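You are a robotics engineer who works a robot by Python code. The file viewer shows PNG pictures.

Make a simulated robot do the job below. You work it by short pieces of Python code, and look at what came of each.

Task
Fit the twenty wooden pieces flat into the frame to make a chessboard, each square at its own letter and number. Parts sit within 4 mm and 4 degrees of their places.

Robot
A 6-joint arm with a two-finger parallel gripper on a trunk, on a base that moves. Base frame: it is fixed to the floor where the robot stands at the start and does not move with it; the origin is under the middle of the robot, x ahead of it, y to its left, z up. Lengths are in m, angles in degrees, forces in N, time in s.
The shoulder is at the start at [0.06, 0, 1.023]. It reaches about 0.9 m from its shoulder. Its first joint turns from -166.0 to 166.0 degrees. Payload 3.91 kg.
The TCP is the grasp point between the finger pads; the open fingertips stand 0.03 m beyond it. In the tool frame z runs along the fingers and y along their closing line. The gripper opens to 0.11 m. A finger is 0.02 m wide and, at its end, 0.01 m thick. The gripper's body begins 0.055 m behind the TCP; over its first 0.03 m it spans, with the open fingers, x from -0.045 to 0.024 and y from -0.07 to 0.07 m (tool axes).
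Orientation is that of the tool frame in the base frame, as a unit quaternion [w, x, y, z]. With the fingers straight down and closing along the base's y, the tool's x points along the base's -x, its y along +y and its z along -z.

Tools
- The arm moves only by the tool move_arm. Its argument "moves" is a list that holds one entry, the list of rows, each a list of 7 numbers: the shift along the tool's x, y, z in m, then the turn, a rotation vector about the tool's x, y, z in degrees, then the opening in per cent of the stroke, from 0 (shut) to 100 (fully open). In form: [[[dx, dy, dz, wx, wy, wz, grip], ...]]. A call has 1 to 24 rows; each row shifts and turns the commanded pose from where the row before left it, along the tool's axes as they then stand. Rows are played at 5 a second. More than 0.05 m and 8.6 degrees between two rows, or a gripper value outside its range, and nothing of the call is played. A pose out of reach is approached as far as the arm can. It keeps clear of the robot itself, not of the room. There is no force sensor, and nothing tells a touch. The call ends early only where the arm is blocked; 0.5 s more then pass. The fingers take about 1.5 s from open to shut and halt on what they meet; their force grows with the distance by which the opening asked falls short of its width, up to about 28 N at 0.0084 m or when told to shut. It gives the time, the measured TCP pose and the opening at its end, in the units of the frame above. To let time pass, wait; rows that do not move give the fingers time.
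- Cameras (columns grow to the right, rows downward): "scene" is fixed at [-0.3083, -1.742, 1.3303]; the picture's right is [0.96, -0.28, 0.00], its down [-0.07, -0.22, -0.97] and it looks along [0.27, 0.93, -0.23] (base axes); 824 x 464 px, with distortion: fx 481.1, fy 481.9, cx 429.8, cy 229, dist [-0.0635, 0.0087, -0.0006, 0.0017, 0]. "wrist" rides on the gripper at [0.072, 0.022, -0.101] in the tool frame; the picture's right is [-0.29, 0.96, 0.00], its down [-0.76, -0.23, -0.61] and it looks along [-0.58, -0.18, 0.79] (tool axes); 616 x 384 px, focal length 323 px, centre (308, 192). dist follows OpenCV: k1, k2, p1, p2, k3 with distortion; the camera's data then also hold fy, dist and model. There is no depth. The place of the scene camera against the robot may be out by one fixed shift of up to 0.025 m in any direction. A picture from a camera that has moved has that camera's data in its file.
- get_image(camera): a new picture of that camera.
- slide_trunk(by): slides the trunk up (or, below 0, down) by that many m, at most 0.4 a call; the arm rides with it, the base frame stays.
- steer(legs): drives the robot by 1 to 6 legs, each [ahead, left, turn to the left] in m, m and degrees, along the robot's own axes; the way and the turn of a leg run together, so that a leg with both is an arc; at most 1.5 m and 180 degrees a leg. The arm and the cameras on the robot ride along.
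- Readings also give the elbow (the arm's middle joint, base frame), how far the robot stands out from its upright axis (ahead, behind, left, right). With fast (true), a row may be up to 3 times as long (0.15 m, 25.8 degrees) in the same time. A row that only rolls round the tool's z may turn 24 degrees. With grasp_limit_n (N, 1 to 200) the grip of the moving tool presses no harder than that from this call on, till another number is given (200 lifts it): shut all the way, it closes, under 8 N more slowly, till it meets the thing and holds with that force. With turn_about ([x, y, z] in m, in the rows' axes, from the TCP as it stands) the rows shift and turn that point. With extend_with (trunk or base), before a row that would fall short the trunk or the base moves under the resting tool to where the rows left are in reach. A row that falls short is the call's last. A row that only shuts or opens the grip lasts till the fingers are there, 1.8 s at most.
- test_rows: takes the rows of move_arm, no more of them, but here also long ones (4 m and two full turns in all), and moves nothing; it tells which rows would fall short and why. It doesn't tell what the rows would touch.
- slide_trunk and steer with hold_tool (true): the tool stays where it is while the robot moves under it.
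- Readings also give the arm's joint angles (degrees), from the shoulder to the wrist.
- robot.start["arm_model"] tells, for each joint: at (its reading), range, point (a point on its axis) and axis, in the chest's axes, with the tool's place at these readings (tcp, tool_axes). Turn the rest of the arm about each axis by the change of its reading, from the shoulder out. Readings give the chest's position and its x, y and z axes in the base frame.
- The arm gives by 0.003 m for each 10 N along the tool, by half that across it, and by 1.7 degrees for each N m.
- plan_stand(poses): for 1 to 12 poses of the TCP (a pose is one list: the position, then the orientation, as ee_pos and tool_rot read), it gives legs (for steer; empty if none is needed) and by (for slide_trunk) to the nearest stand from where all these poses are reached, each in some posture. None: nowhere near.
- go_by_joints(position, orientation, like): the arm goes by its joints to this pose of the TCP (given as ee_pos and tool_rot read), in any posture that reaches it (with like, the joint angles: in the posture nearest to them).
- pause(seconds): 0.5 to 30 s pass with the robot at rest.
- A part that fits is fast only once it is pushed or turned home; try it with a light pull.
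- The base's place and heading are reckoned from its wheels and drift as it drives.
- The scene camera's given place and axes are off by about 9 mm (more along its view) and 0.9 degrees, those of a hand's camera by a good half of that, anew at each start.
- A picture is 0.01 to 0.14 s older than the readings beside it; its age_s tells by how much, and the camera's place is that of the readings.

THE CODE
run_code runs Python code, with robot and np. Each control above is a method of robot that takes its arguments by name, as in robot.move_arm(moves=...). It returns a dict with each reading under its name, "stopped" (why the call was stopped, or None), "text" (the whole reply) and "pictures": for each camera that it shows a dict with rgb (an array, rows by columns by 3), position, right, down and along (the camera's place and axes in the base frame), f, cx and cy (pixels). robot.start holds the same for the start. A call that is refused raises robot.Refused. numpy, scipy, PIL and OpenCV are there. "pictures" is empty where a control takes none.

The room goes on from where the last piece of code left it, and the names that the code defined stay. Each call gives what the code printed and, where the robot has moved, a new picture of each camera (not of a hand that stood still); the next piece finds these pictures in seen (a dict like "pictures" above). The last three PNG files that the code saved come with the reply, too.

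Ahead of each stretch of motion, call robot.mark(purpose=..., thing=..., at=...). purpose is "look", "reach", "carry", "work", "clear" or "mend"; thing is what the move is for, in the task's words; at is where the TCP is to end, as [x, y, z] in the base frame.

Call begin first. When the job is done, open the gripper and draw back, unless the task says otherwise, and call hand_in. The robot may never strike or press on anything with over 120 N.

Request:
begin()

```text
The code runs in /workdir/runs/start0.
time: 0.0
ee_pos: [0.307, -0.3244, 1.1105]
tool_rot: [-0.001, -0.001, 1.0, 0.0]
grip_width: 0.1101
joint angles: [52.8, 16.7, 0.0, 79.2, 0.0, 84.1, -52.9]
elbow: [0.1059, -0.0615, 1.3823]
trunk travel left (down, up): [-0.463, 0.127]
robot x, y, heading: [-0.0012, -0.0034, -0.1]
stands out: [0.361, 0.296, 0.296, 0.394]
chest position: [-0.0001, -0.0008, 1.0228]
chest axes: [[1.0, 0.0, -0.0002], [0.0, 1.0, 0.0002], [0.0002, -0.0002, 1.0]]
at 0 s; pictures: scene, wrist
```

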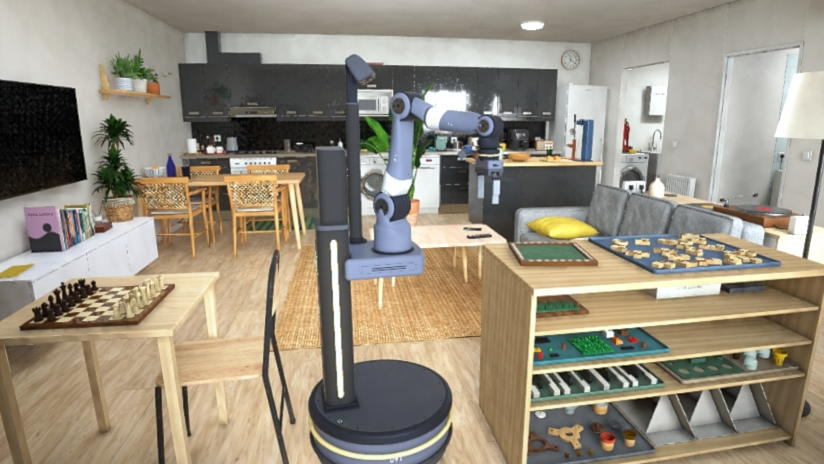

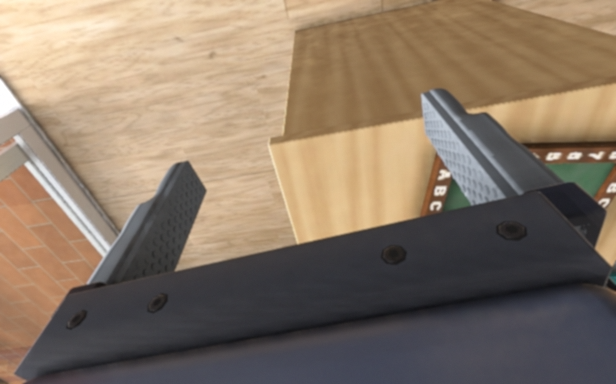

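```python
import numpy as np, cv2
from PIL import Image
s=robot.start
for k,v in s.items():
    if k!='pictures': print(k, v)
for c,p in s['pictures'].items():
    print(c,{k:v for k,v in p.items() if k!='rgb'})
im=s['pictures']['scene']['rgb']
Image.fromarray(im[200:330,470:824]).resize((1416,520),Image.LANCZOS).save('a.png')
```

```text
stopped None
text time: 0.0
ee_pos: [0.307, -0.3244, 1.1105]
tool_rot: [-0.001, -0.001, 1.0, 0.0]
grip_width: 0.1101
joint angles: [52.8, 16.7, 0.0, 79.2, 0.0, 84.1, -52.9]
elbow: [0.1059, -0.0615, 1.3823]
trunk travel left (down, up): [-0.463, 0.127]
robot x, y, heading: [-0.0012, -0.0034, -0.1]
stands out: [0.361, 0.296, 0.296, 0.394]
chest position: [-0.0001, -0.0008, 1.0228]
chest axes: [[1.0, 0.0, -0.0002], [0.0, 1.0, 0.0002], [0.0002, -0.0002, 1.0]]
time 0.0
ee_pos [0.307, -0.3244, 1.1105]
tool_rot [-0.001, -0.001, 1.0, 0.0]
grip_width 0.1101
joint angles [52.8, 16.7, 0.0, 79.2, 0.0, 84.1, -52.9]
elbow [0.1059, -0.0615, 1.3823]
trunk travel left (down, up) [-0.463, 0.127]
robot x, y, heading [-0.0012, -0.0034, -0.1]
stands out [0.361, 0.296, 0.296, 0.394]
chest position [-0.0001, -0.0008, 1.0228]
chest axes [[1.0, 0.0, -0.0002], [0.0, 1.0, 0.0002], [0.0002, -0.0002, 1.0]]
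arm_model {'at': [52.76, 16.73, 0.0, 79.24, -0.05, 84.08, -52.89], 'range': [[-164.0, 164.0], [-84.0, 118.0], [0.0, 0.0], [2.0, 152.0], [-164.0, 164.0], [-115.0, 115.0], [-172.0, 172.0]], 'point': [[0.0598, 0.0002, -0.1655], [0.0598, 0.0002, 0.0002], [0.0788, -0.0248, 0.1048], [0.1058, -0.0603, 0.3574], [0.1686, -0.1429, 0.3164], [0.3061, -0.3239, 0.2927], [0.306, -0.3239, 0.2227]], 'axis': [[0.0002, -0.0002, -1.0], [0.7961, 0.6051, 0.0], [0.0, 0.0, 0.0], [0.7961, 0.6051, 0.0], [0.6019, -0.7918, -0.1038], [0.7961, 0.6052, -0.0007], [-0.001, 0.0001, -1.0]], 'slides': [False, False, False, False, False, False, False], 'tcp': [0.3059, -0.3238, 0.0877], 'tool_axes': [[-1.0, -0.0023, 0.001], [-0.0023, 1.0, 0.0001], [-0.001, 0.0001, -1.0]]}
scene {'position': array([-0.3083, -1.742 ,  1.3303]), 'right': array([ 0.9599, -0.2805,  0.    ]), 'down': array([-0.065 , -0.2223, -0.9728]), 'along': array([ 0.2729,  0.9338, -0.2316]), 'f': 481.1, 'cx': 429.8, 'cy': 229.0, 'fy': 481.9, 'dist': array([-0.0635,  0.0087, -0.0006,  0.0017,  0.    ]), 'model': 'radial', 'age_s': 0.022}
wrist {'position': array([ 0.2337, -0.3037,  1.211 ]), 'right': array([ 0.2889,  0.9573, -0.0012]), 'down': array([ 0.7616, -0.2291,  0.6061]), 'along': array([ 0.58  , -0.176 , -0.7954]), 'f': 323.2, 'cx': 308.0, 'cy': 192.0, 'age_s': 0.026}
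at 0 s; pictures: a.png
```

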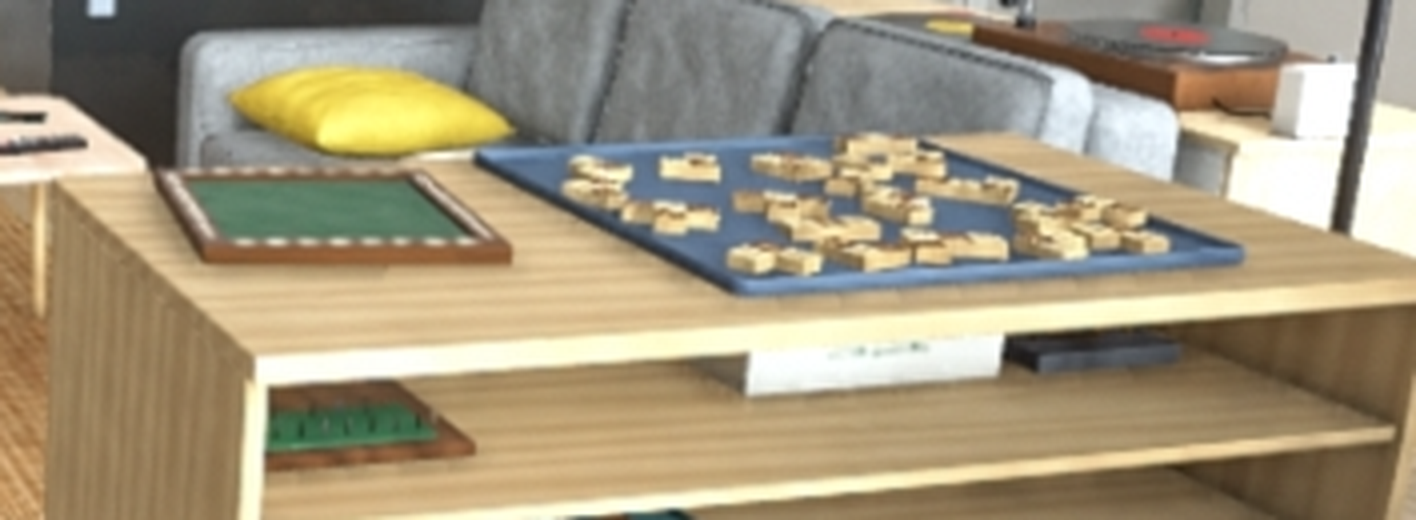

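```python
from scipy.spatial.transform import Rotation as Rot
def ray(p,u,v):
    if 'dist' in p and p.get('dist') is not None:
        K=np.array([[p['f'],0,p['cx']],[0,p.get('fy',p['f']),p['cy']],[0,0,1]])
        x,y=cv2.undistortPoints(np.array([[[u,v]]],float),K,np.array(p['dist']))[0,0]
    else:
        x=(u-p['cx'])/p['f']; y=(v-p['cy'])/p['f']
    d=np.array(p['right'])*x+np.array(p['down'])*y+np.array(p['along'])
    return np.array(p['position']),d/np.linalg.norm(d)
def hit(p,u,v,z):
    o,d=ray(p,u,v); return o+d*(z-o[2])/d[2]
def tri(rs):
    A=np.zeros((3,3));b=np.zeros(3)
    for o,d in rs:
        M=np.eye(3)-np.outer(d,d);A+=M;b+=M@o
    X=np.linalg.solve(A,b)
    return X,[np.linalg.norm(np.cross(X-o,d)) for o,d in rs]
S=s['pictures']['scene'];W=s['pictures']['wrist']
print(tri([ray(S,482,245),ray(W,270,139)]))
for z in [0.78,0.8,0.82,0.85]:
    print(z)
    for n,(u,v) in dict(c1=(482,245),c2=(534,289),c3=(720,233),f1=(509,242),f2=(521,261),f3=(598,261),f4=(575,242),t1=(588,238),t2=(654,271),t3=(781,262),t4=(701,234)).items():
        print('  ',n,hit(S,u,v,z).round(3))
Image.fromarray(W['rgb']).resize((1232,768),Image.LANCZOS).save('a.png')
Image.fromarray(im[200:464,440:824]).resize((1536,1056),Image.LANCZOS).save('b.png')
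```

```text
(array([ 0.31158297, -0.36318722,  0.94223943]), [np.float64(0.0451957255710845), np.float64(0.04519572557108437)])
0.78
   c1 [0.473 0.126 0.78 ]
   c2 [ 0.429 -0.425  0.78 ]
   c3 [ 1.67  -0.002  0.78 ]
   f1 [0.608 0.139 0.78 ]
   f2 [ 0.529 -0.134  0.78 ]
   f3 [ 0.816 -0.221  0.78 ]
   f4 [0.89  0.055 0.78 ]
   t1 [0.988 0.101 0.78 ]
   t2 [ 0.939 -0.387  0.78 ]
   t3 [ 1.504 -0.448  0.78 ]
   t4 [1.562 0.01  0.78 ]
0.8
   c1 [0.445 0.058 0.8  ]
   c2 [ 0.402 -0.473  0.8  ]
   c3 [ 1.598 -0.065  0.8  ]
   f1 [0.574 0.071 0.8  ]
   f2 [ 0.498 -0.193  0.8  ]
   f3 [ 0.775 -0.276  0.8  ]
   f4 [ 0.847 -0.01   0.8  ]
   t1 [0.941 0.034 0.8  ]
   t2 [ 0.894 -0.437  0.8  ]
   t3 [ 1.438 -0.495  0.8  ]
   t4 [ 1.494 -0.054  0.8  ]
0.82
   c1 [ 0.417 -0.01   0.82 ]
   c2 [ 0.376 -0.521  0.82 ]
   c3 [ 1.526 -0.128  0.82 ]
   f1 [0.541 0.002 0.82 ]
   f2 [ 0.468 -0.251  0.82 ]
   f3 [ 0.734 -0.331  0.82 ]
   f4 [ 0.803 -0.075  0.82 ]
   t1 [ 0.894 -0.033  0.82 ]
   t2 [ 0.848 -0.486  0.82 ]
   t3 [ 1.373 -0.542  0.82 ]
   t4 [ 1.426 -0.118  0.82 ]
0.85
   c1 [ 0.374 -0.111  0.85 ]
   c2 [ 0.335 -0.593  0.85 ]
   c3 [ 1.418 -0.223  0.85 ]
   f1 [ 0.491 -0.1    0.85 ]
   f2 [ 0.422 -0.339  0.85 ]
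   f3 [ 0.673 -0.414  0.85 ]
   f4 [ 0.738 -0.173  0.85 ]
   t1 [ 0.824 -0.134  0.85 ]
   t2 [ 0.78 -0.56  0.85]
   t3 [ 1.274 -0.613  0.85 ]
   t4 [ 1.324 -0.213  0.85 ]
at 0 s; pictures: a.png, b.png
```

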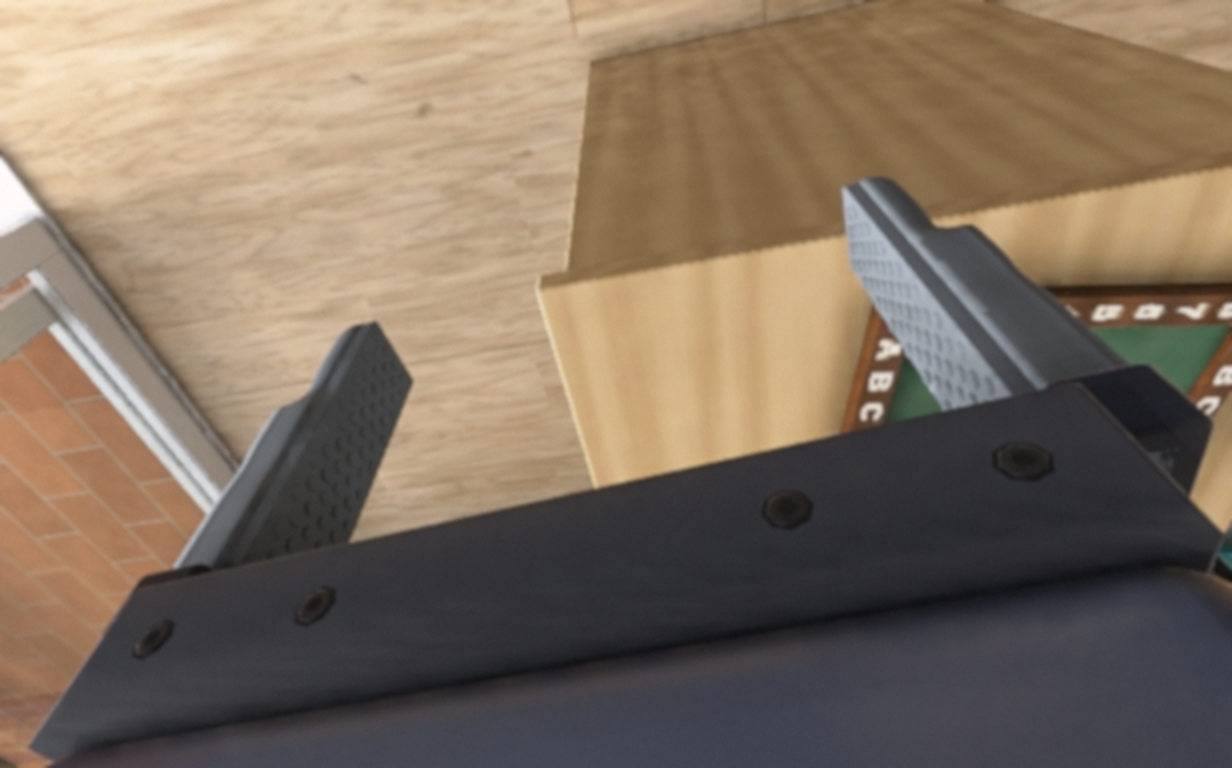

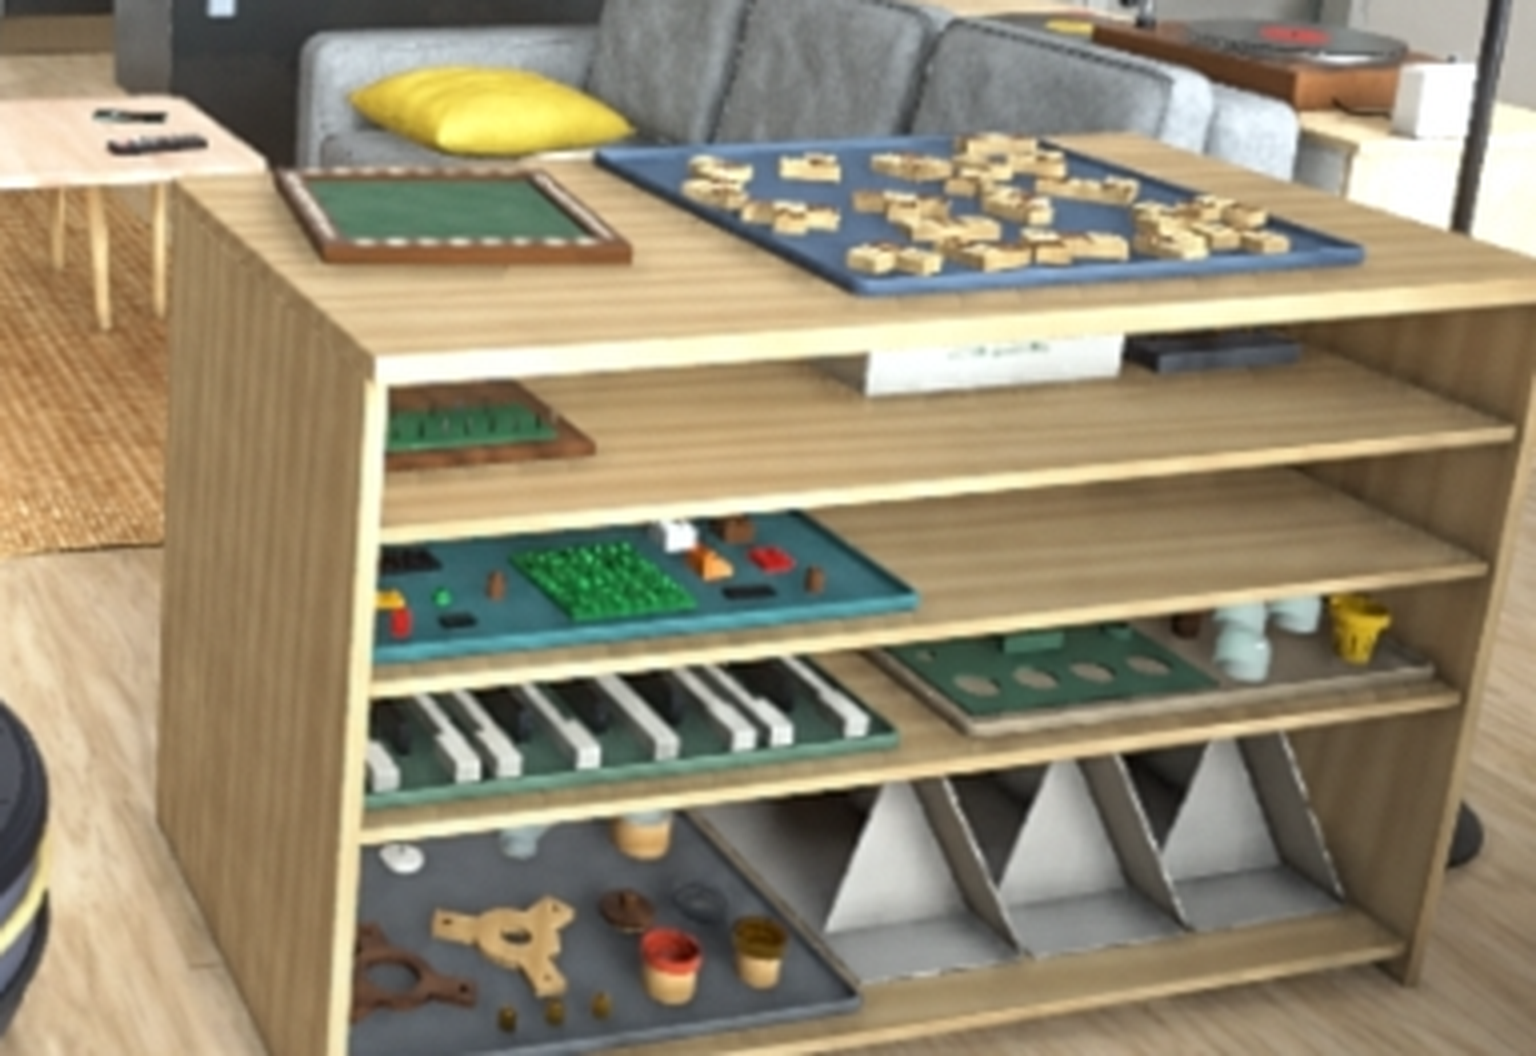

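```python
X,r=tri([ray(S,534,289),ray(W,269.5,143)]);print(X,r)
z=X[2]
for n,(u,v) in dict(c1=(482,245),c2=(534,289),c3=(720,233),c4=(824,271),f1=(509,242),f2=(521,261),f3=(598,261),f4=(575,242),t1=(588,238),t2=(654,271),t3=(781,262),t4=(701,234)).items():
    print('  ',n,hit(S,u,v,z).round(3))
for n,(u,v) in dict(b1=(478,402),b2=(795,446)).items(): print(n,hit(S,u,v,0).round(3))
for n,(u,v) in dict(b1=(295,31),b2=(475,0)).items(): print(n,hit(W,u,v,0).round(3))
for n,(u,v) in dict(e=(616,85),e2=(298,243),A=(444,175),B=(440,191),C=(435,206),n5=(553,156),n6=(573,156),n7=(593,156)).items(): print(n,hit(W,u,v,z).round(3))
Image.fromarray(im[0:464,0:824]).resize((1648,928),Image.LANCZOS).save('b.png')
```

```text
[ 0.43529636 -0.42472929  0.78202222] [np.float64(0.005978243713766185), np.float64(0.0059782437137662955)]
   c1 [0.471 0.119 0.782]
   c2 [ 0.426 -0.43   0.782]
   c3 [ 1.663 -0.008  0.782]
   c4 [ 1.548 -0.587  0.782]
   f1 [0.604 0.132 0.782]
   f2 [ 0.526 -0.14   0.782]
   f3 [ 0.812 -0.226  0.782]
   f4 [0.886 0.049 0.782]
   t1 [0.984 0.094 0.782]
   t2 [ 0.934 -0.392  0.782]
   t3 [ 1.498 -0.453  0.782]
   t4 [1.555 0.003 0.782]
b1 [0.48  0.137 0.   ]
b2 [ 1.625 -0.575  0.   ]
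b1 [ 0.442 -0.414  0.   ]
b2 [0.524 0.173 0.   ]
e [0.493 0.046 0.782]
e2 [ 0.657 -0.452  0.782]
A [ 0.577 -0.18   0.782]
B [ 0.608 -0.188  0.782]
C [ 0.639 -0.198  0.782]
n5 [ 0.588 -0.018  0.782]
n6 [0.597 0.011 0.782]
n7 [0.606 0.041 0.782]
at 0 s; pictures: b.png
```

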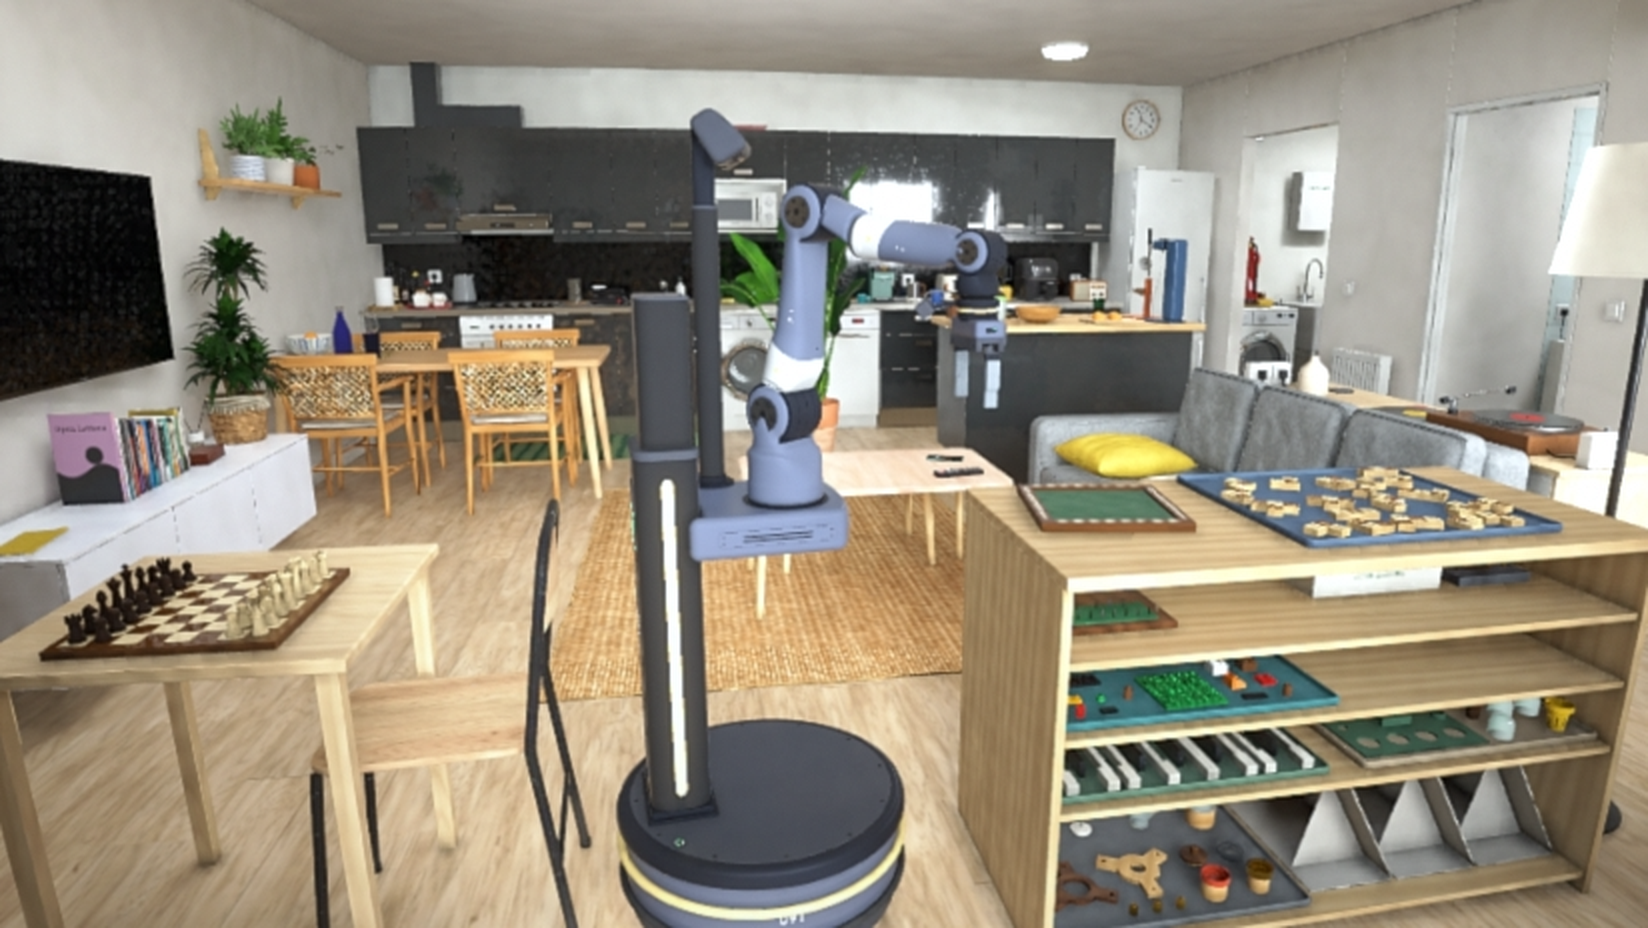

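```python
for n,(u,v) in dict(l1=(380,308),l2=(465,281),l3=(480,279),l4=(394,286),rug1=(279,350),rug2=(480,336),lamp=(805,410),chair=(292,423),chair2=(285,464)).items(): print(n,hit(S,u,v,0).round(3))
for z in [0.5,0.6,0.7]:
    print(z,'sofa arm',hit(S,517,210,z).round(2),hit(S,590,208,z).round(2))
for z in [0.75,0.85]:
    print(z,'sofa back',hit(S,597,185,z).round(2),hit(S,740,220,z).round(2))
for z in [0.55,0.62,0.7]: print(z,'sofa near arm',hit(S,760,226,z).round(2))
q=[0,0,1,0]
for poses in ([[0.71,-0.045,0.82]+q],[[1.25,-0.2,0.82]+q],[[0.71,-0.045,0.82]+q,[1.25,-0.2,0.82]+q],[[0.6,-0.15,0.82]+q,[0.62,0.08,0.82]+q,[1.0,-0.35,0.82]+q,[1.25,-0.2,0.82]+q],[[0.6,-0.15,0.82]+q,[1.45,-0.4,0.82]+q]):
    try: print(poses,robot.plan_stand(poses=poses))
    except Exception as e: print(e)
```

```text
l1 [0.244 1.405 0.   ]
l2 [1.02  1.772 0.   ]
l3 [1.157 1.783 0.   ]
l4 [0.434 1.819 0.   ]
rug1 [-0.443  0.943  0.   ]
rug2 [0.756 0.794 0.   ]
lamp [ 1.92  -0.404  0.   ]
chair [-0.38  0.21  0.  ]
chair2 [-0.412 -0.055  0.   ]
0.5 sofa arm [1.62 2.09 0.5 ] [2.31 1.99 0.5 ]
0.6 sofa arm [1.39 1.63 0.6 ] [2.   1.54 0.6 ]
0.7 sofa arm [1.16 1.17 0.7 ] [1.68 1.09 0.7 ]
0.75 sofa back [2.2  1.75 0.75] [2.16 0.31 0.75]
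0.85 sofa back [1.77 1.15 0.85] [ 1.74 -0.05  0.85]
0.55 sofa near arm [2.97 0.81 0.55]
0.62 sofa near arm [2.68 0.58 0.62]
0.7 sofa near arm [2.34 0.32 0.7 ]
[[0.71, -0.045, 0.82, 0, 0, 1, 0]] {'stopped': None, 'text': 'legs: [[0.15, 0.0, 0.0]]\nby: 0.0', 'legs': [[0.15, 0.0, 0.0]], 'by': 0.0, 'pictures': {}}
[[1.25, -0.2, 0.82, 0, 0, 1, 0]] {'stopped': None, 'text': 'legs: [[1.125, -0.825, 0.0], [0.0, 0.0, 30.0]]\nby: 0.0', 'legs': [[1.125, -0.825, 0.0], [0.0, 0.0, 30.0]], 'by': 0.0, 'pictures': {}}
[[0.71, -0.045, 0.82, 0, 0, 1, 0], [1.25, -0.2, 0.82, 0, 0, 1, 0]] {'stopped': None, 'text': 'legs: [[0.975, 0.45, 0.0], [0.0, 0.0, -30.0]]\nby: 0.0', 'legs': [[0.975, 0.45, 0.0], [0.0, 0.0, -30.0]], 'by': 0.0, 'pictures': {}}
[[0.6, -0.15, 0.82, 0, 0, 1, 0], [0.62, 0.08, 0.82, 0, 0, 1, 0], [1.0, -0.35, 0.82, 0, 0, 1, 0], [1.25, -0.2, 0.82, 0, 0, 1, 0]] {'stopped': None, 'text': 'legs: None\nby: None', 'legs': None, 'by': None, 'pictures': {}}
[[0.6, -0.15, 0.82, 0, 0, 1, 0], [1.45, -0.4, 0.82, 0, 0, 1, 0]] {'stopped': None, 'text': 'legs: [[0.825, -0.75, 0.0], [0.0, 0.0, 30.0]]\nby: 0.0', 'legs': [[0.825, -0.75, 0.0], [0.0, 0.0, 30.0]], 'by': 0.0, 'pictures': {}}
at 0 s; pictures: scene, wrist
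```

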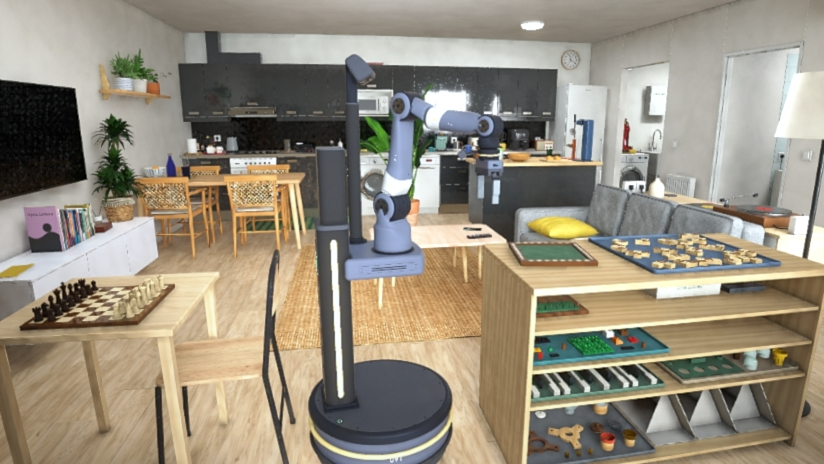

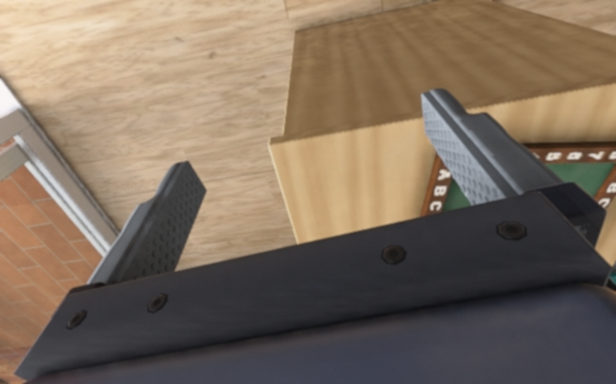

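```python
robot.mark(purpose="reach",thing="wooden pieces on the tray",at=[0.51,0.26,1.11])
r=robot.steer(legs=[[0.2,0.58,0]])
print(r['text'])
```

```text
time: 3.5
ee_pos: [0.5109, 0.2555, 1.1093]
tool_rot: [-0.001, -0.008, 1.0, 0.0]
grip_width: 0.1101
joint angles: [52.8, 16.7, 0.0, 79.3, -0.1, 84.1, -52.9]
elbow: [0.3074, 0.5184, 1.3826]
trunk travel left (down, up): [-0.463, 0.127]
robot x, y, heading: [0.199, 0.5789, 0.9]
stands out: [0.361, 0.296, 0.296, 0.394]
chest position: [0.2012, 0.5756, 1.0241]
chest axes: [[0.9999, 0.0138, -0.0001], [-0.0138, 0.9999, 0.0003], [0.0001, -0.0003, 1.0]]
at 3 s; pictures: scene, wrist
```

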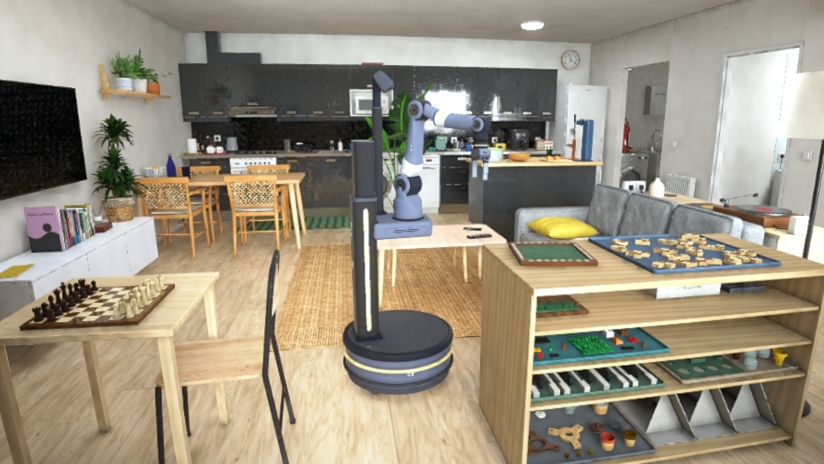

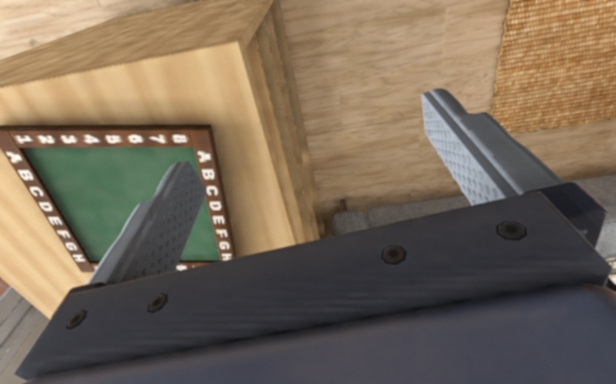

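```python
W1=seen['wrist']; S1=seen['scene']
print({k:v for k,v in W1.items() if k!='rgb'})
Image.fromarray(W1['rgb']).resize((1848,1152),Image.LANCZOS).save('a.png')
print(tri([ray(S,482,245),ray(W1,239,41)]))
z=0.78
for n,(u,v) in dict(c=(239,41),e=(297,243),e2=(0,86),fr=(211,126),fr2=(232,258),fl=(85,272),i1=(21,147),i2=(192,148),i3=(218,262),i4=(92,262)).items(): print(n,hit(W1,u,v,z).round(3))
for n,(u,v) in dict(sofa1=(333,214),sofa2=(455,196),sofa3=(616,176),rug=(491,133),rug2=(507,0),sb=(278,0),sb2=(320,236),leg=(340,205)).items(): print(n,hit(W1,u,v,0).round(3),hit(W1,u,v,0.1).round(3))
```

```text
{'position': array([0.437 , 0.276 , 1.2108]), 'right': array([2.754e-01, 9.613e-01, 7.000e-04]), 'down': array([ 0.7629, -0.219 ,  0.6083]), 'along': array([ 0.5849, -0.1671, -0.7938]), 'f': 323.2, 'cx': 308.0, 'cy': 192.0, 'age_s': 0.046}
(array([0.49918053, 0.16817346, 0.76864184]), [np.float64(0.007745161192014505), np.float64(0.00774516119201474)])
c [0.505 0.168 0.78 ]
e [0.867 0.131 0.78 ]
e2 [ 0.468 -0.162  0.78 ]
fr [0.6   0.083 0.78 ]
fr2 [ 0.872 -0.006  0.78 ]
fl [ 0.828 -0.316  0.78 ]
i1 [ 0.552 -0.209  0.78 ]
i2 [0.625 0.039 0.78 ]
i3 [ 0.875 -0.038  0.78 ]
i4 [ 0.805 -0.281  0.78 ]
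sofa1 [1.496 0.103 0.   ] [1.409 0.117 0.1  ]
sofa2 [1.546 0.688 0.   ] [1.454 0.654 0.1  ]
sofa3 [1.628 1.394 0.   ] [1.529 1.301 0.1  ]
rug [1.242 0.834 0.   ] [1.176 0.788 0.1  ]
rug2 [0.753 0.858 0.   ] [0.727 0.81  0.1  ]
sb [0.548 0.144 0.   ] [0.539 0.155 0.1  ]
sb2 [1.627e+00 1.000e-03 0.000e+00] [1.529 0.024 0.1  ]
leg [1.449 0.149 0.   ] [1.365 0.159 0.1  ]
at 3 s; pictures: a.png
```

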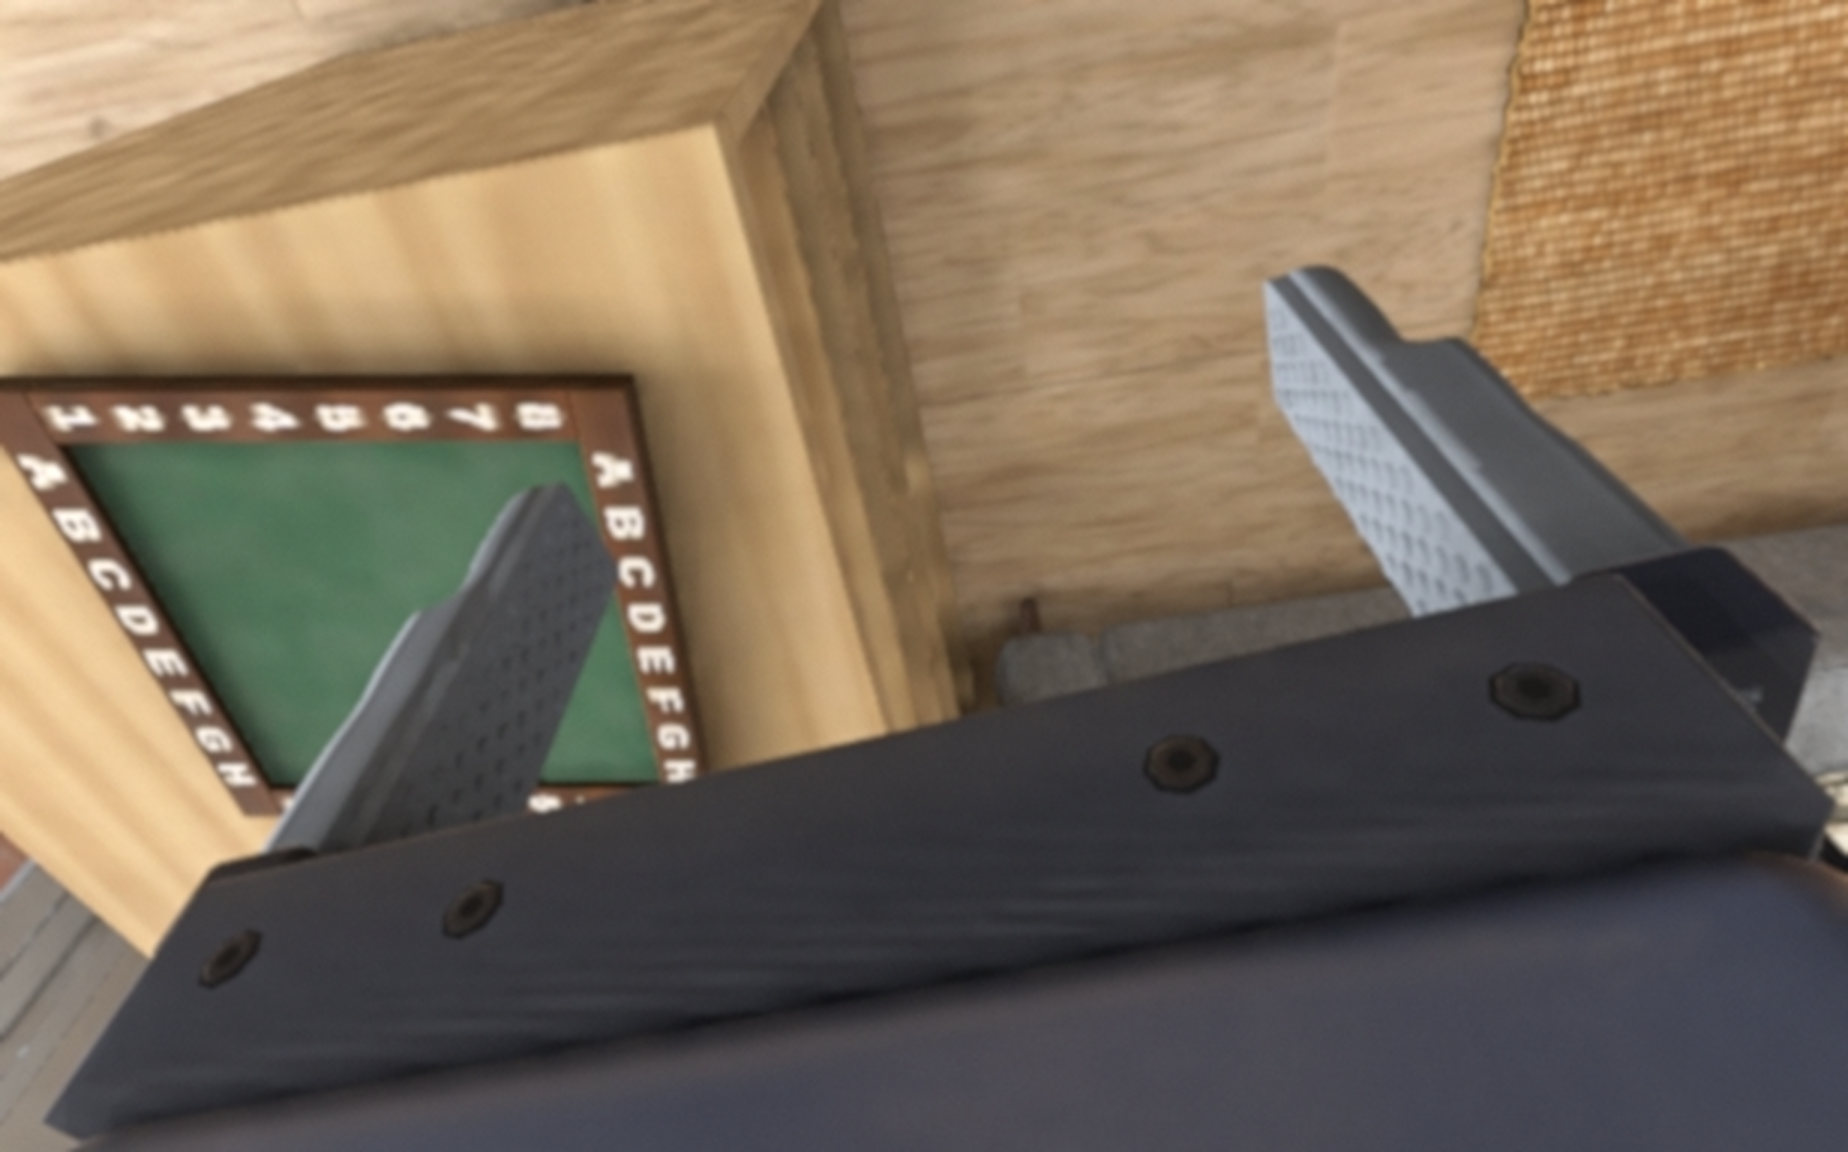

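```python
def leg_to(cur,goal):
    x,y,h=cur; X,Y,H=goal
    th=np.radians(H-h); c,s_=np.cos(np.radians(h)),np.sin(np.radians(h))
    d=np.array([c*(X-x)+s_*(Y-y),-s_*(X-x)+c*(Y-y)])
    if abs(th)>1e-4:
        V=np.array([[np.sin(th),-(1-np.cos(th))],[1-np.cos(th),np.sin(th)]])/th
        d=np.linalg.solve(V,d)
    return [float(d[0]),float(d[1]),float(H-h)]
cur=r['robot x, y, heading']
L=leg_to(cur,[0.62,0.55,-48]);print(L)
robot.mark(purpose="reach",thing="wooden pieces on the tray",at=[0.64,0.19,1.11])
r=robot.steer(legs=[L])
print(r['text'])
```

```text
[0.40980759528343785, 0.14611155433427817, -48.9]
time: 6.2
ee_pos: [0.59, 0.1013, 1.1111]
tool_rot: [-0.001, 0.402, 0.916, 0.0]
grip_width: 0.1101
joint angles: [52.7, 16.7, 0.0, 79.2, -0.1, 84.1, -52.9]
elbow: [0.6513, 0.4242, 1.3818]
trunk travel left (down, up): [-0.463, 0.127]
robot x, y, heading: [0.6269, 0.5484, -47.5]
stands out: [0.36, 0.296, 0.296, 0.394]
chest position: [0.6221, 0.5458, 1.0225]
chest axes: [[0.6771, -0.7359, 0.0], [0.7359, 0.6771, 0.0002], [-0.0002, -0.0002, 1.0]]
at 6 s; pictures: scene, wrist
```

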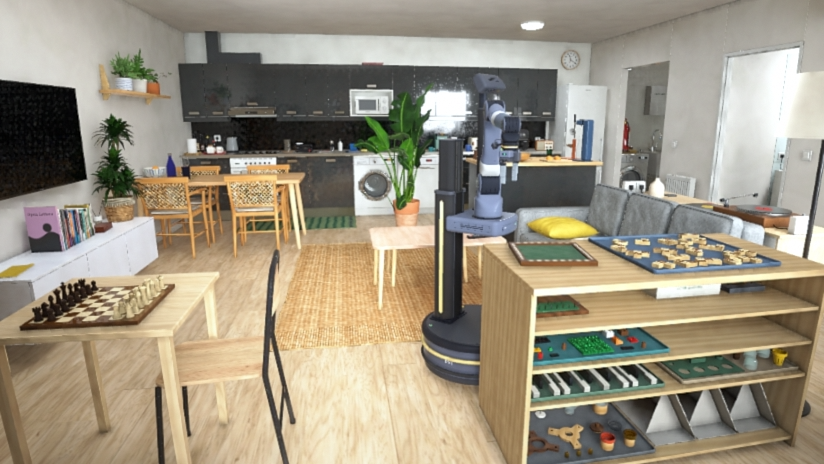

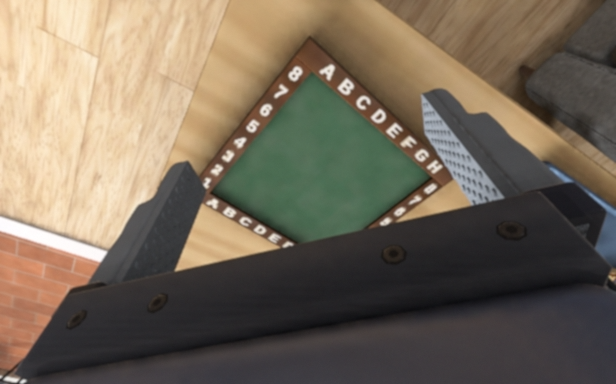

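```python
W2=seen['wrist']
Image.fromarray(W2['rgb']).resize((1848,1152),Image.LANCZOS).save('a.png')
print(tri([ray(W2,310,36),ray(W1,211,126)]))
print(tri([ray(W2,312,72),ray(W1,192.5,147.5)]))
print(tri([ray(W2,210,192),ray(W1,21,148)]))
print(tri([ray(W2,436,178),ray(W1,219,262)]))
for z in [0.77,0.78]:
  for n,(u,v) in dict(e1=(380,0),e2=(616,165),e3=(228,0),e4=(192,88)).items(): print(n,hit(W2,u,v,z).round(3))
for n,(u,v) in dict(leg=(521,69),sofa=(526,88),s2=(600,10)).items(): print(n,hit(W2,u,v,0).round(3),hit(W2,u,v,0.1).round(3))
```

```text
(array([0.59594286, 0.08887671, 0.79110001]), [np.float64(0.0008974675273340293), np.float64(0.0008974675273338749)])
(array([0.61431577, 0.05528517, 0.80521238]), [np.float64(0.0016655226987221017), np.float64(0.0016655226987221717)])
(array([ 0.55129787, -0.19618033,  0.79047449]), [np.float64(0.002175763291332436), np.float64(0.0021757632913327832)])
(array([0.83333122, 0.00267987, 0.82841346]), [np.float64(0.0072063176858663215), np.float64(0.007206317685866541)])
e1 [0.656 0.157 0.77 ]
e2 [1.127 0.13  0.77 ]
e3 [0.494 0.078 0.77 ]
e4 [ 0.481 -0.045  0.77 ]
e1 [0.654 0.157 0.78 ]
e2 [1.114 0.131 0.78 ]
e3 [0.495 0.08  0.78 ]
e4 [ 0.483 -0.04   0.78 ]
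leg [1.412 0.182 0.   ] [1.342 0.181 0.1  ]
sofa [1.485 0.14  0.   ] [1.408 0.142 0.1  ]
s2 [1.495 0.434 0.   ] [1.418 0.412 0.1  ]
at 6 s; pictures: a.png
```

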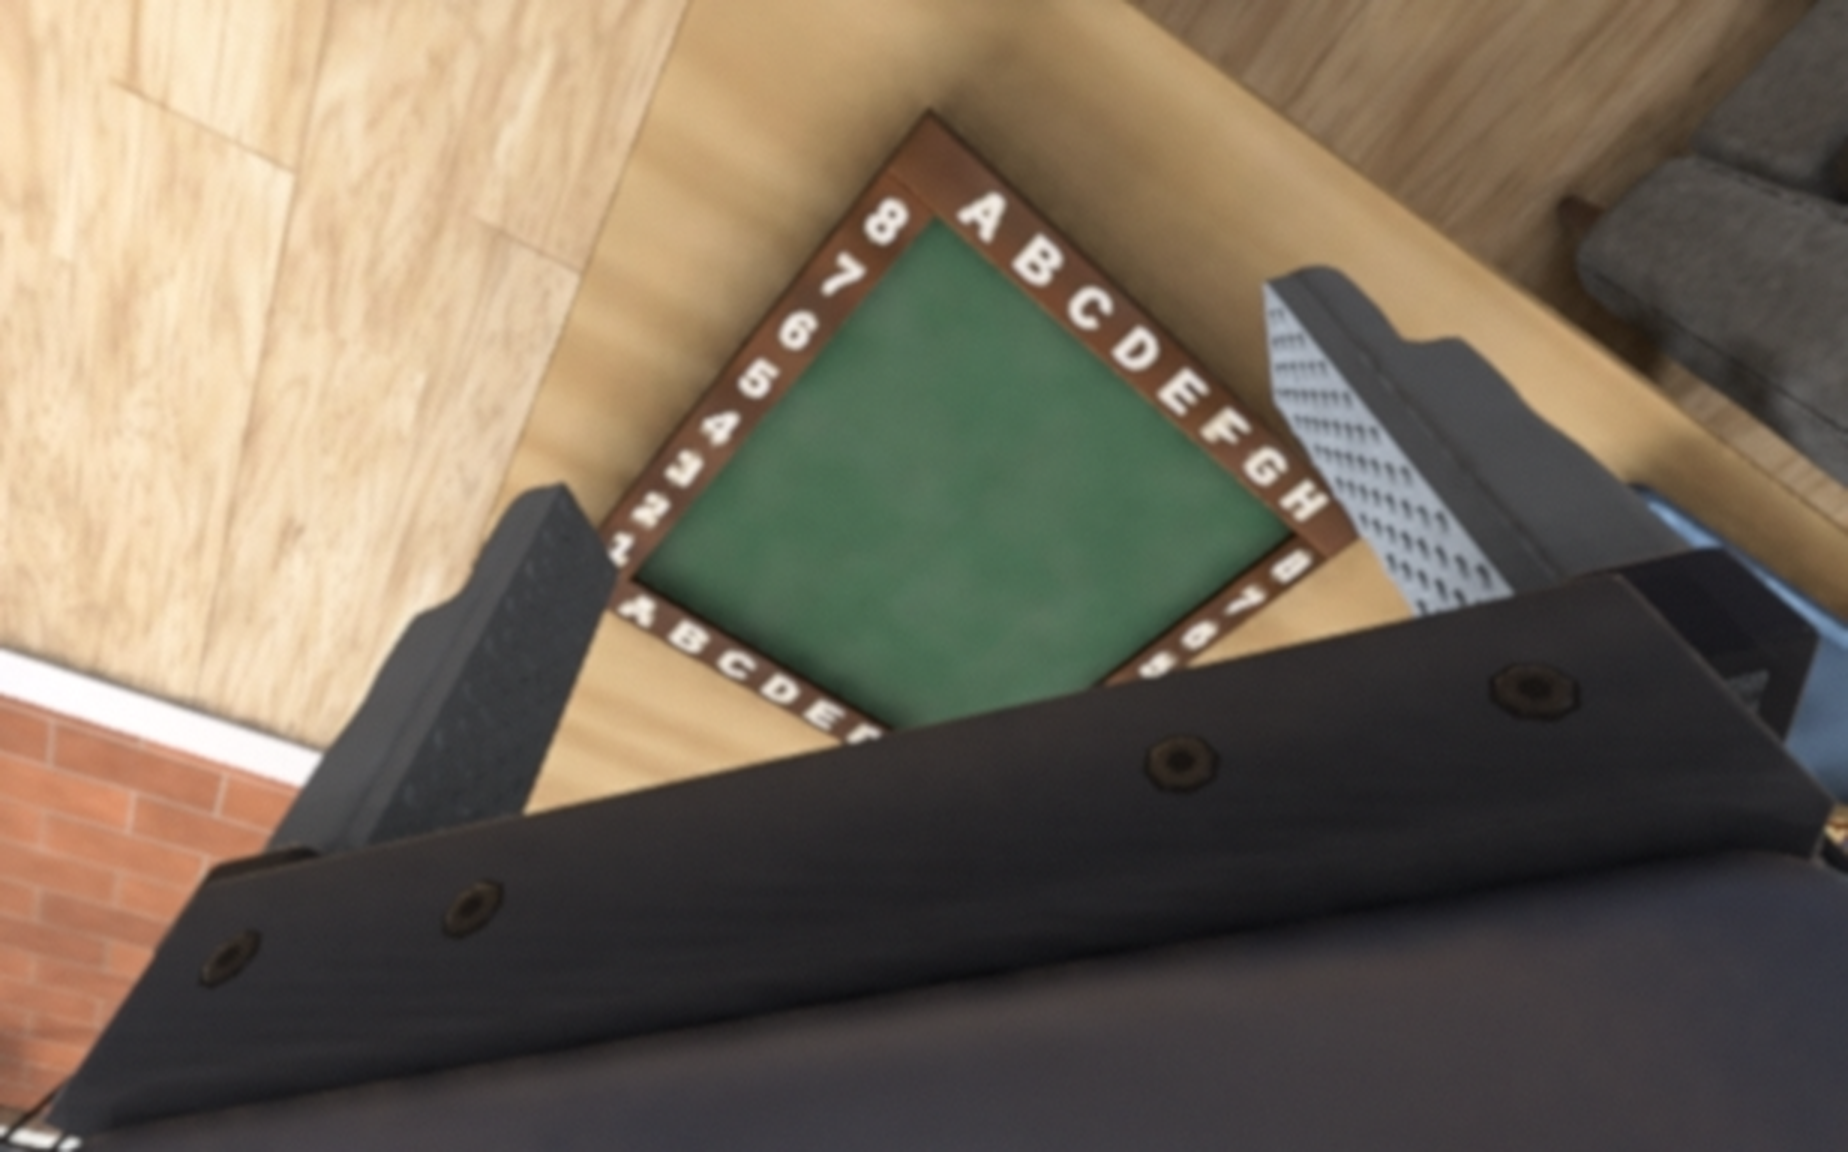

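```python
cur=r['robot x, y, heading']
L=leg_to(cur,[1.0,0.465,-93.5]);print(L)
robot.mark(purpose="reach",thing="wooden pieces on the tray",at=[0.66,0.18,1.11])
r=robot.steer(legs=[L])
print(r['text'])
```

```text
[0.20872026886715933, 0.3327243368981926, -46.0]
time: 8.8
ee_pos: [0.6648, 0.1668, 1.1102]
tool_rot: [0.0, 0.719, 0.695, 0.0]
grip_width: 0.1101
joint angles: [52.7, 16.7, 0.0, 79.2, -0.1, 84.1, -52.9]
elbow: [0.9375, 0.3558, 1.3815]
trunk travel left (down, up): [-0.463, 0.127]
robot x, y, heading: [0.9983, 0.4579, -92.1]
stands out: [0.361, 0.296, 0.296, 0.394]
chest position: [0.9989, 0.461, 1.0231]
chest axes: [[-0.036, -0.9994, -0.0001], [0.9994, -0.036, 0.0004], [-0.0004, -0.0001, 1.0]]
at 9 s; pictures: scene, wrist
```

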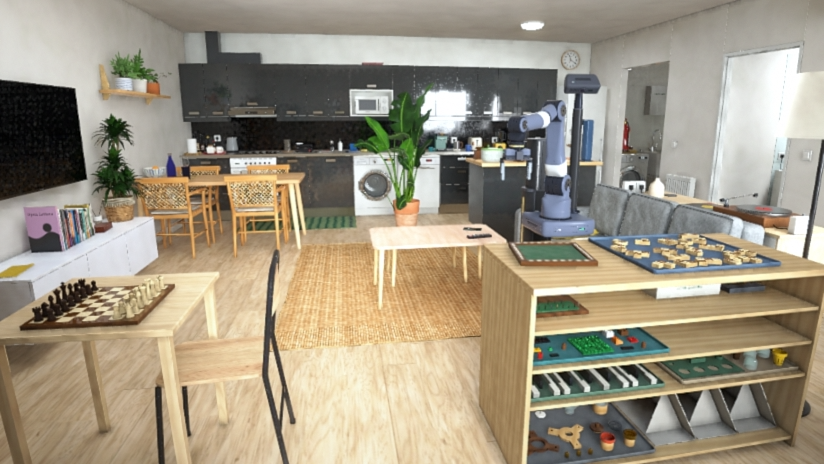

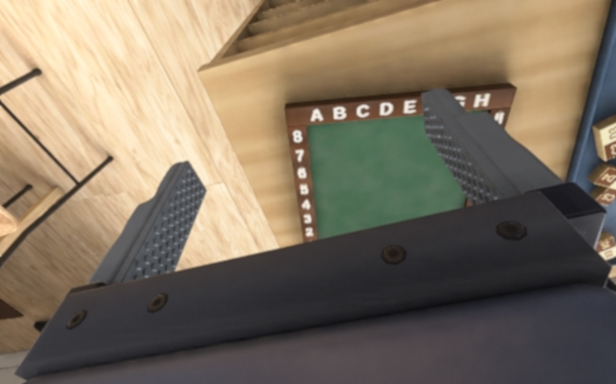

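```python
import pickle,os
R0=np.diag([-1.,1.,-1.])
def Rz(a): return Rot.from_euler('z',a,degrees=True).as_matrix()
def Rtool(psi,tilt=0):
    # psi: heading of the tool's -x ; tilt>0: fingers point toward psi
    return Rz(psi)@R0@Rot.from_euler('y',-tilt,degrees=True).as_matrix()
def q2R(q): return Rot.from_quat([q[1],q[2],q[3],q[0]]).as_matrix()
def R2q(R):
    x,y,z,w=Rot.from_matrix(R).as_quat(); return [w,x,y,z]
def camR(p):
    M=np.array([p['right'],p['down'],p['along']]).T
    U,_,Vt=np.linalg.svd(M); return U@Vt
# camera in tool frame (nominal as reported)
Rs=[];ts=[]
for rr,p in [(s,W),(r,seen['wrist'])]:
    Rt=q2R(rr['tool_rot']); Rs.append(Rt.T@camR(p)); ts.append(Rt.T@(p['position']-np.array(rr['ee_pos'])))
print(Rs,ts)
print(r['ee_pos'],r['tool_rot'],type(r['ee_pos']))
state=dict(p=np.array(r['ee_pos']),R=q2R(r['tool_rot']),g=100.)
def rows_from(poses,p,R):
    rows=[]
    for (P,Q,g) in poses:
        d=R.T@(P-p); w=Rot.from_matrix(R.T@Q).as_rotvec(degrees=True)
        rows.append([float(a) for a in (*d,*w,g)]); p,R=P,Q
    return rows
def lin(p0,R0_,g0,p1,R1,g1,v=0.048,w=8.3,n=None):
    rv=Rot.from_matrix(R0_.T@R1).as_rotvec(degrees=True)
    if n is None: n=int(max(1,np.ceil(np.linalg.norm(p1-p0)/v),np.ceil(np.linalg.norm(rv)/w)))
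    return [(p0+(p1-p0)*t,R0_@Rot.from_rotvec(rv*t,degrees=True).as_matrix(),g0+(g1-g0)*t) for t in np.arange(1,n+1)/n]
shots=[]
def snap(tag=''):
    x=robot.get_image(camera='wrist'); p=x['pictures']['wrist']
    p=dict(p); p['tag']=tag; p['read']={k:v for k,v in last.items() if k not in('pictures','text')}; shots.append(p); return p
def play(poses,**kw):
    global last
    for i in range(0,len(poses),24):
        ch=poses[i:i+24]
        last=robot.move_arm(moves=[rows_from(ch,state['p'],state['R'])],**kw)
        state.update(p=ch[-1][0].copy(),R=ch[-1][1].copy(),g=ch[-1][2])
        if last['stopped']: print('STOPPED',last['stopped']); break
    e=np.array(last['ee_pos'])-state['p']; a=Rot.from_matrix(q2R(last['tool_rot'])@state['R'].T).as_rotvec(degrees=True)
    print('t',last['time'],'pos',last['ee_pos'],'err mm',(e*1000).round(1),'deg',a.round(2),'grip',last['grip_width'],'J',last['joint angles'])
    return last
last=r
W3=snap('stand1')
tg=np.array([1.17,0.06,1.04]); Rg=Rtool(-75)
ps=lin(state['p'],state['R'],100,tg,Rg,100)
print(robot.test_rows(moves=[rows_from(ps,state['p'],state['R'])])['text'])
robot.mark(purpose="look",thing="letters and numbers on the wooden pieces",at=tg.tolist())
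play(ps)
p=snap('tray1'); Image.fromarray(p['rgb']).resize((1848,1152),Image.LANCZOS).save('a.png')
```

```text
[array([[-2.90829963e-01, -7.59987694e-01, -5.81237161e-01],
       [ 9.56774566e-01, -2.30630424e-01, -1.77177983e-01],
       [ 6.02113485e-04, -6.07641598e-01,  7.94211134e-01]]), array([[-2.89788715e-01, -7.61417523e-01, -5.79884348e-01],
       [ 9.57090641e-01, -2.30495543e-01, -1.75639716e-01],
       [ 7.43994541e-05, -6.05900289e-01,  7.95540592e-01]])] [array([ 0.07345931,  0.02084676, -0.10035324]), array([ 0.06995425,  0.02103812, -0.1011    ])]
[0.6648, 0.1668, 1.1102] [0.0, 0.719, 0.695, 0.0] <class 'list'>
every row is in reach
t 11.6 pos [1.1694, 0.0595, 1.0415] err mm [-0.6 -0.5  1.5] deg [ 0.14  0.18 -0.14] grip 0.1101 J [-28.9, 16.0, 0.0, 92.4, -0.1, 71.7, 12.0]
at 12 s; pictures: scene, wrist, a.png
```

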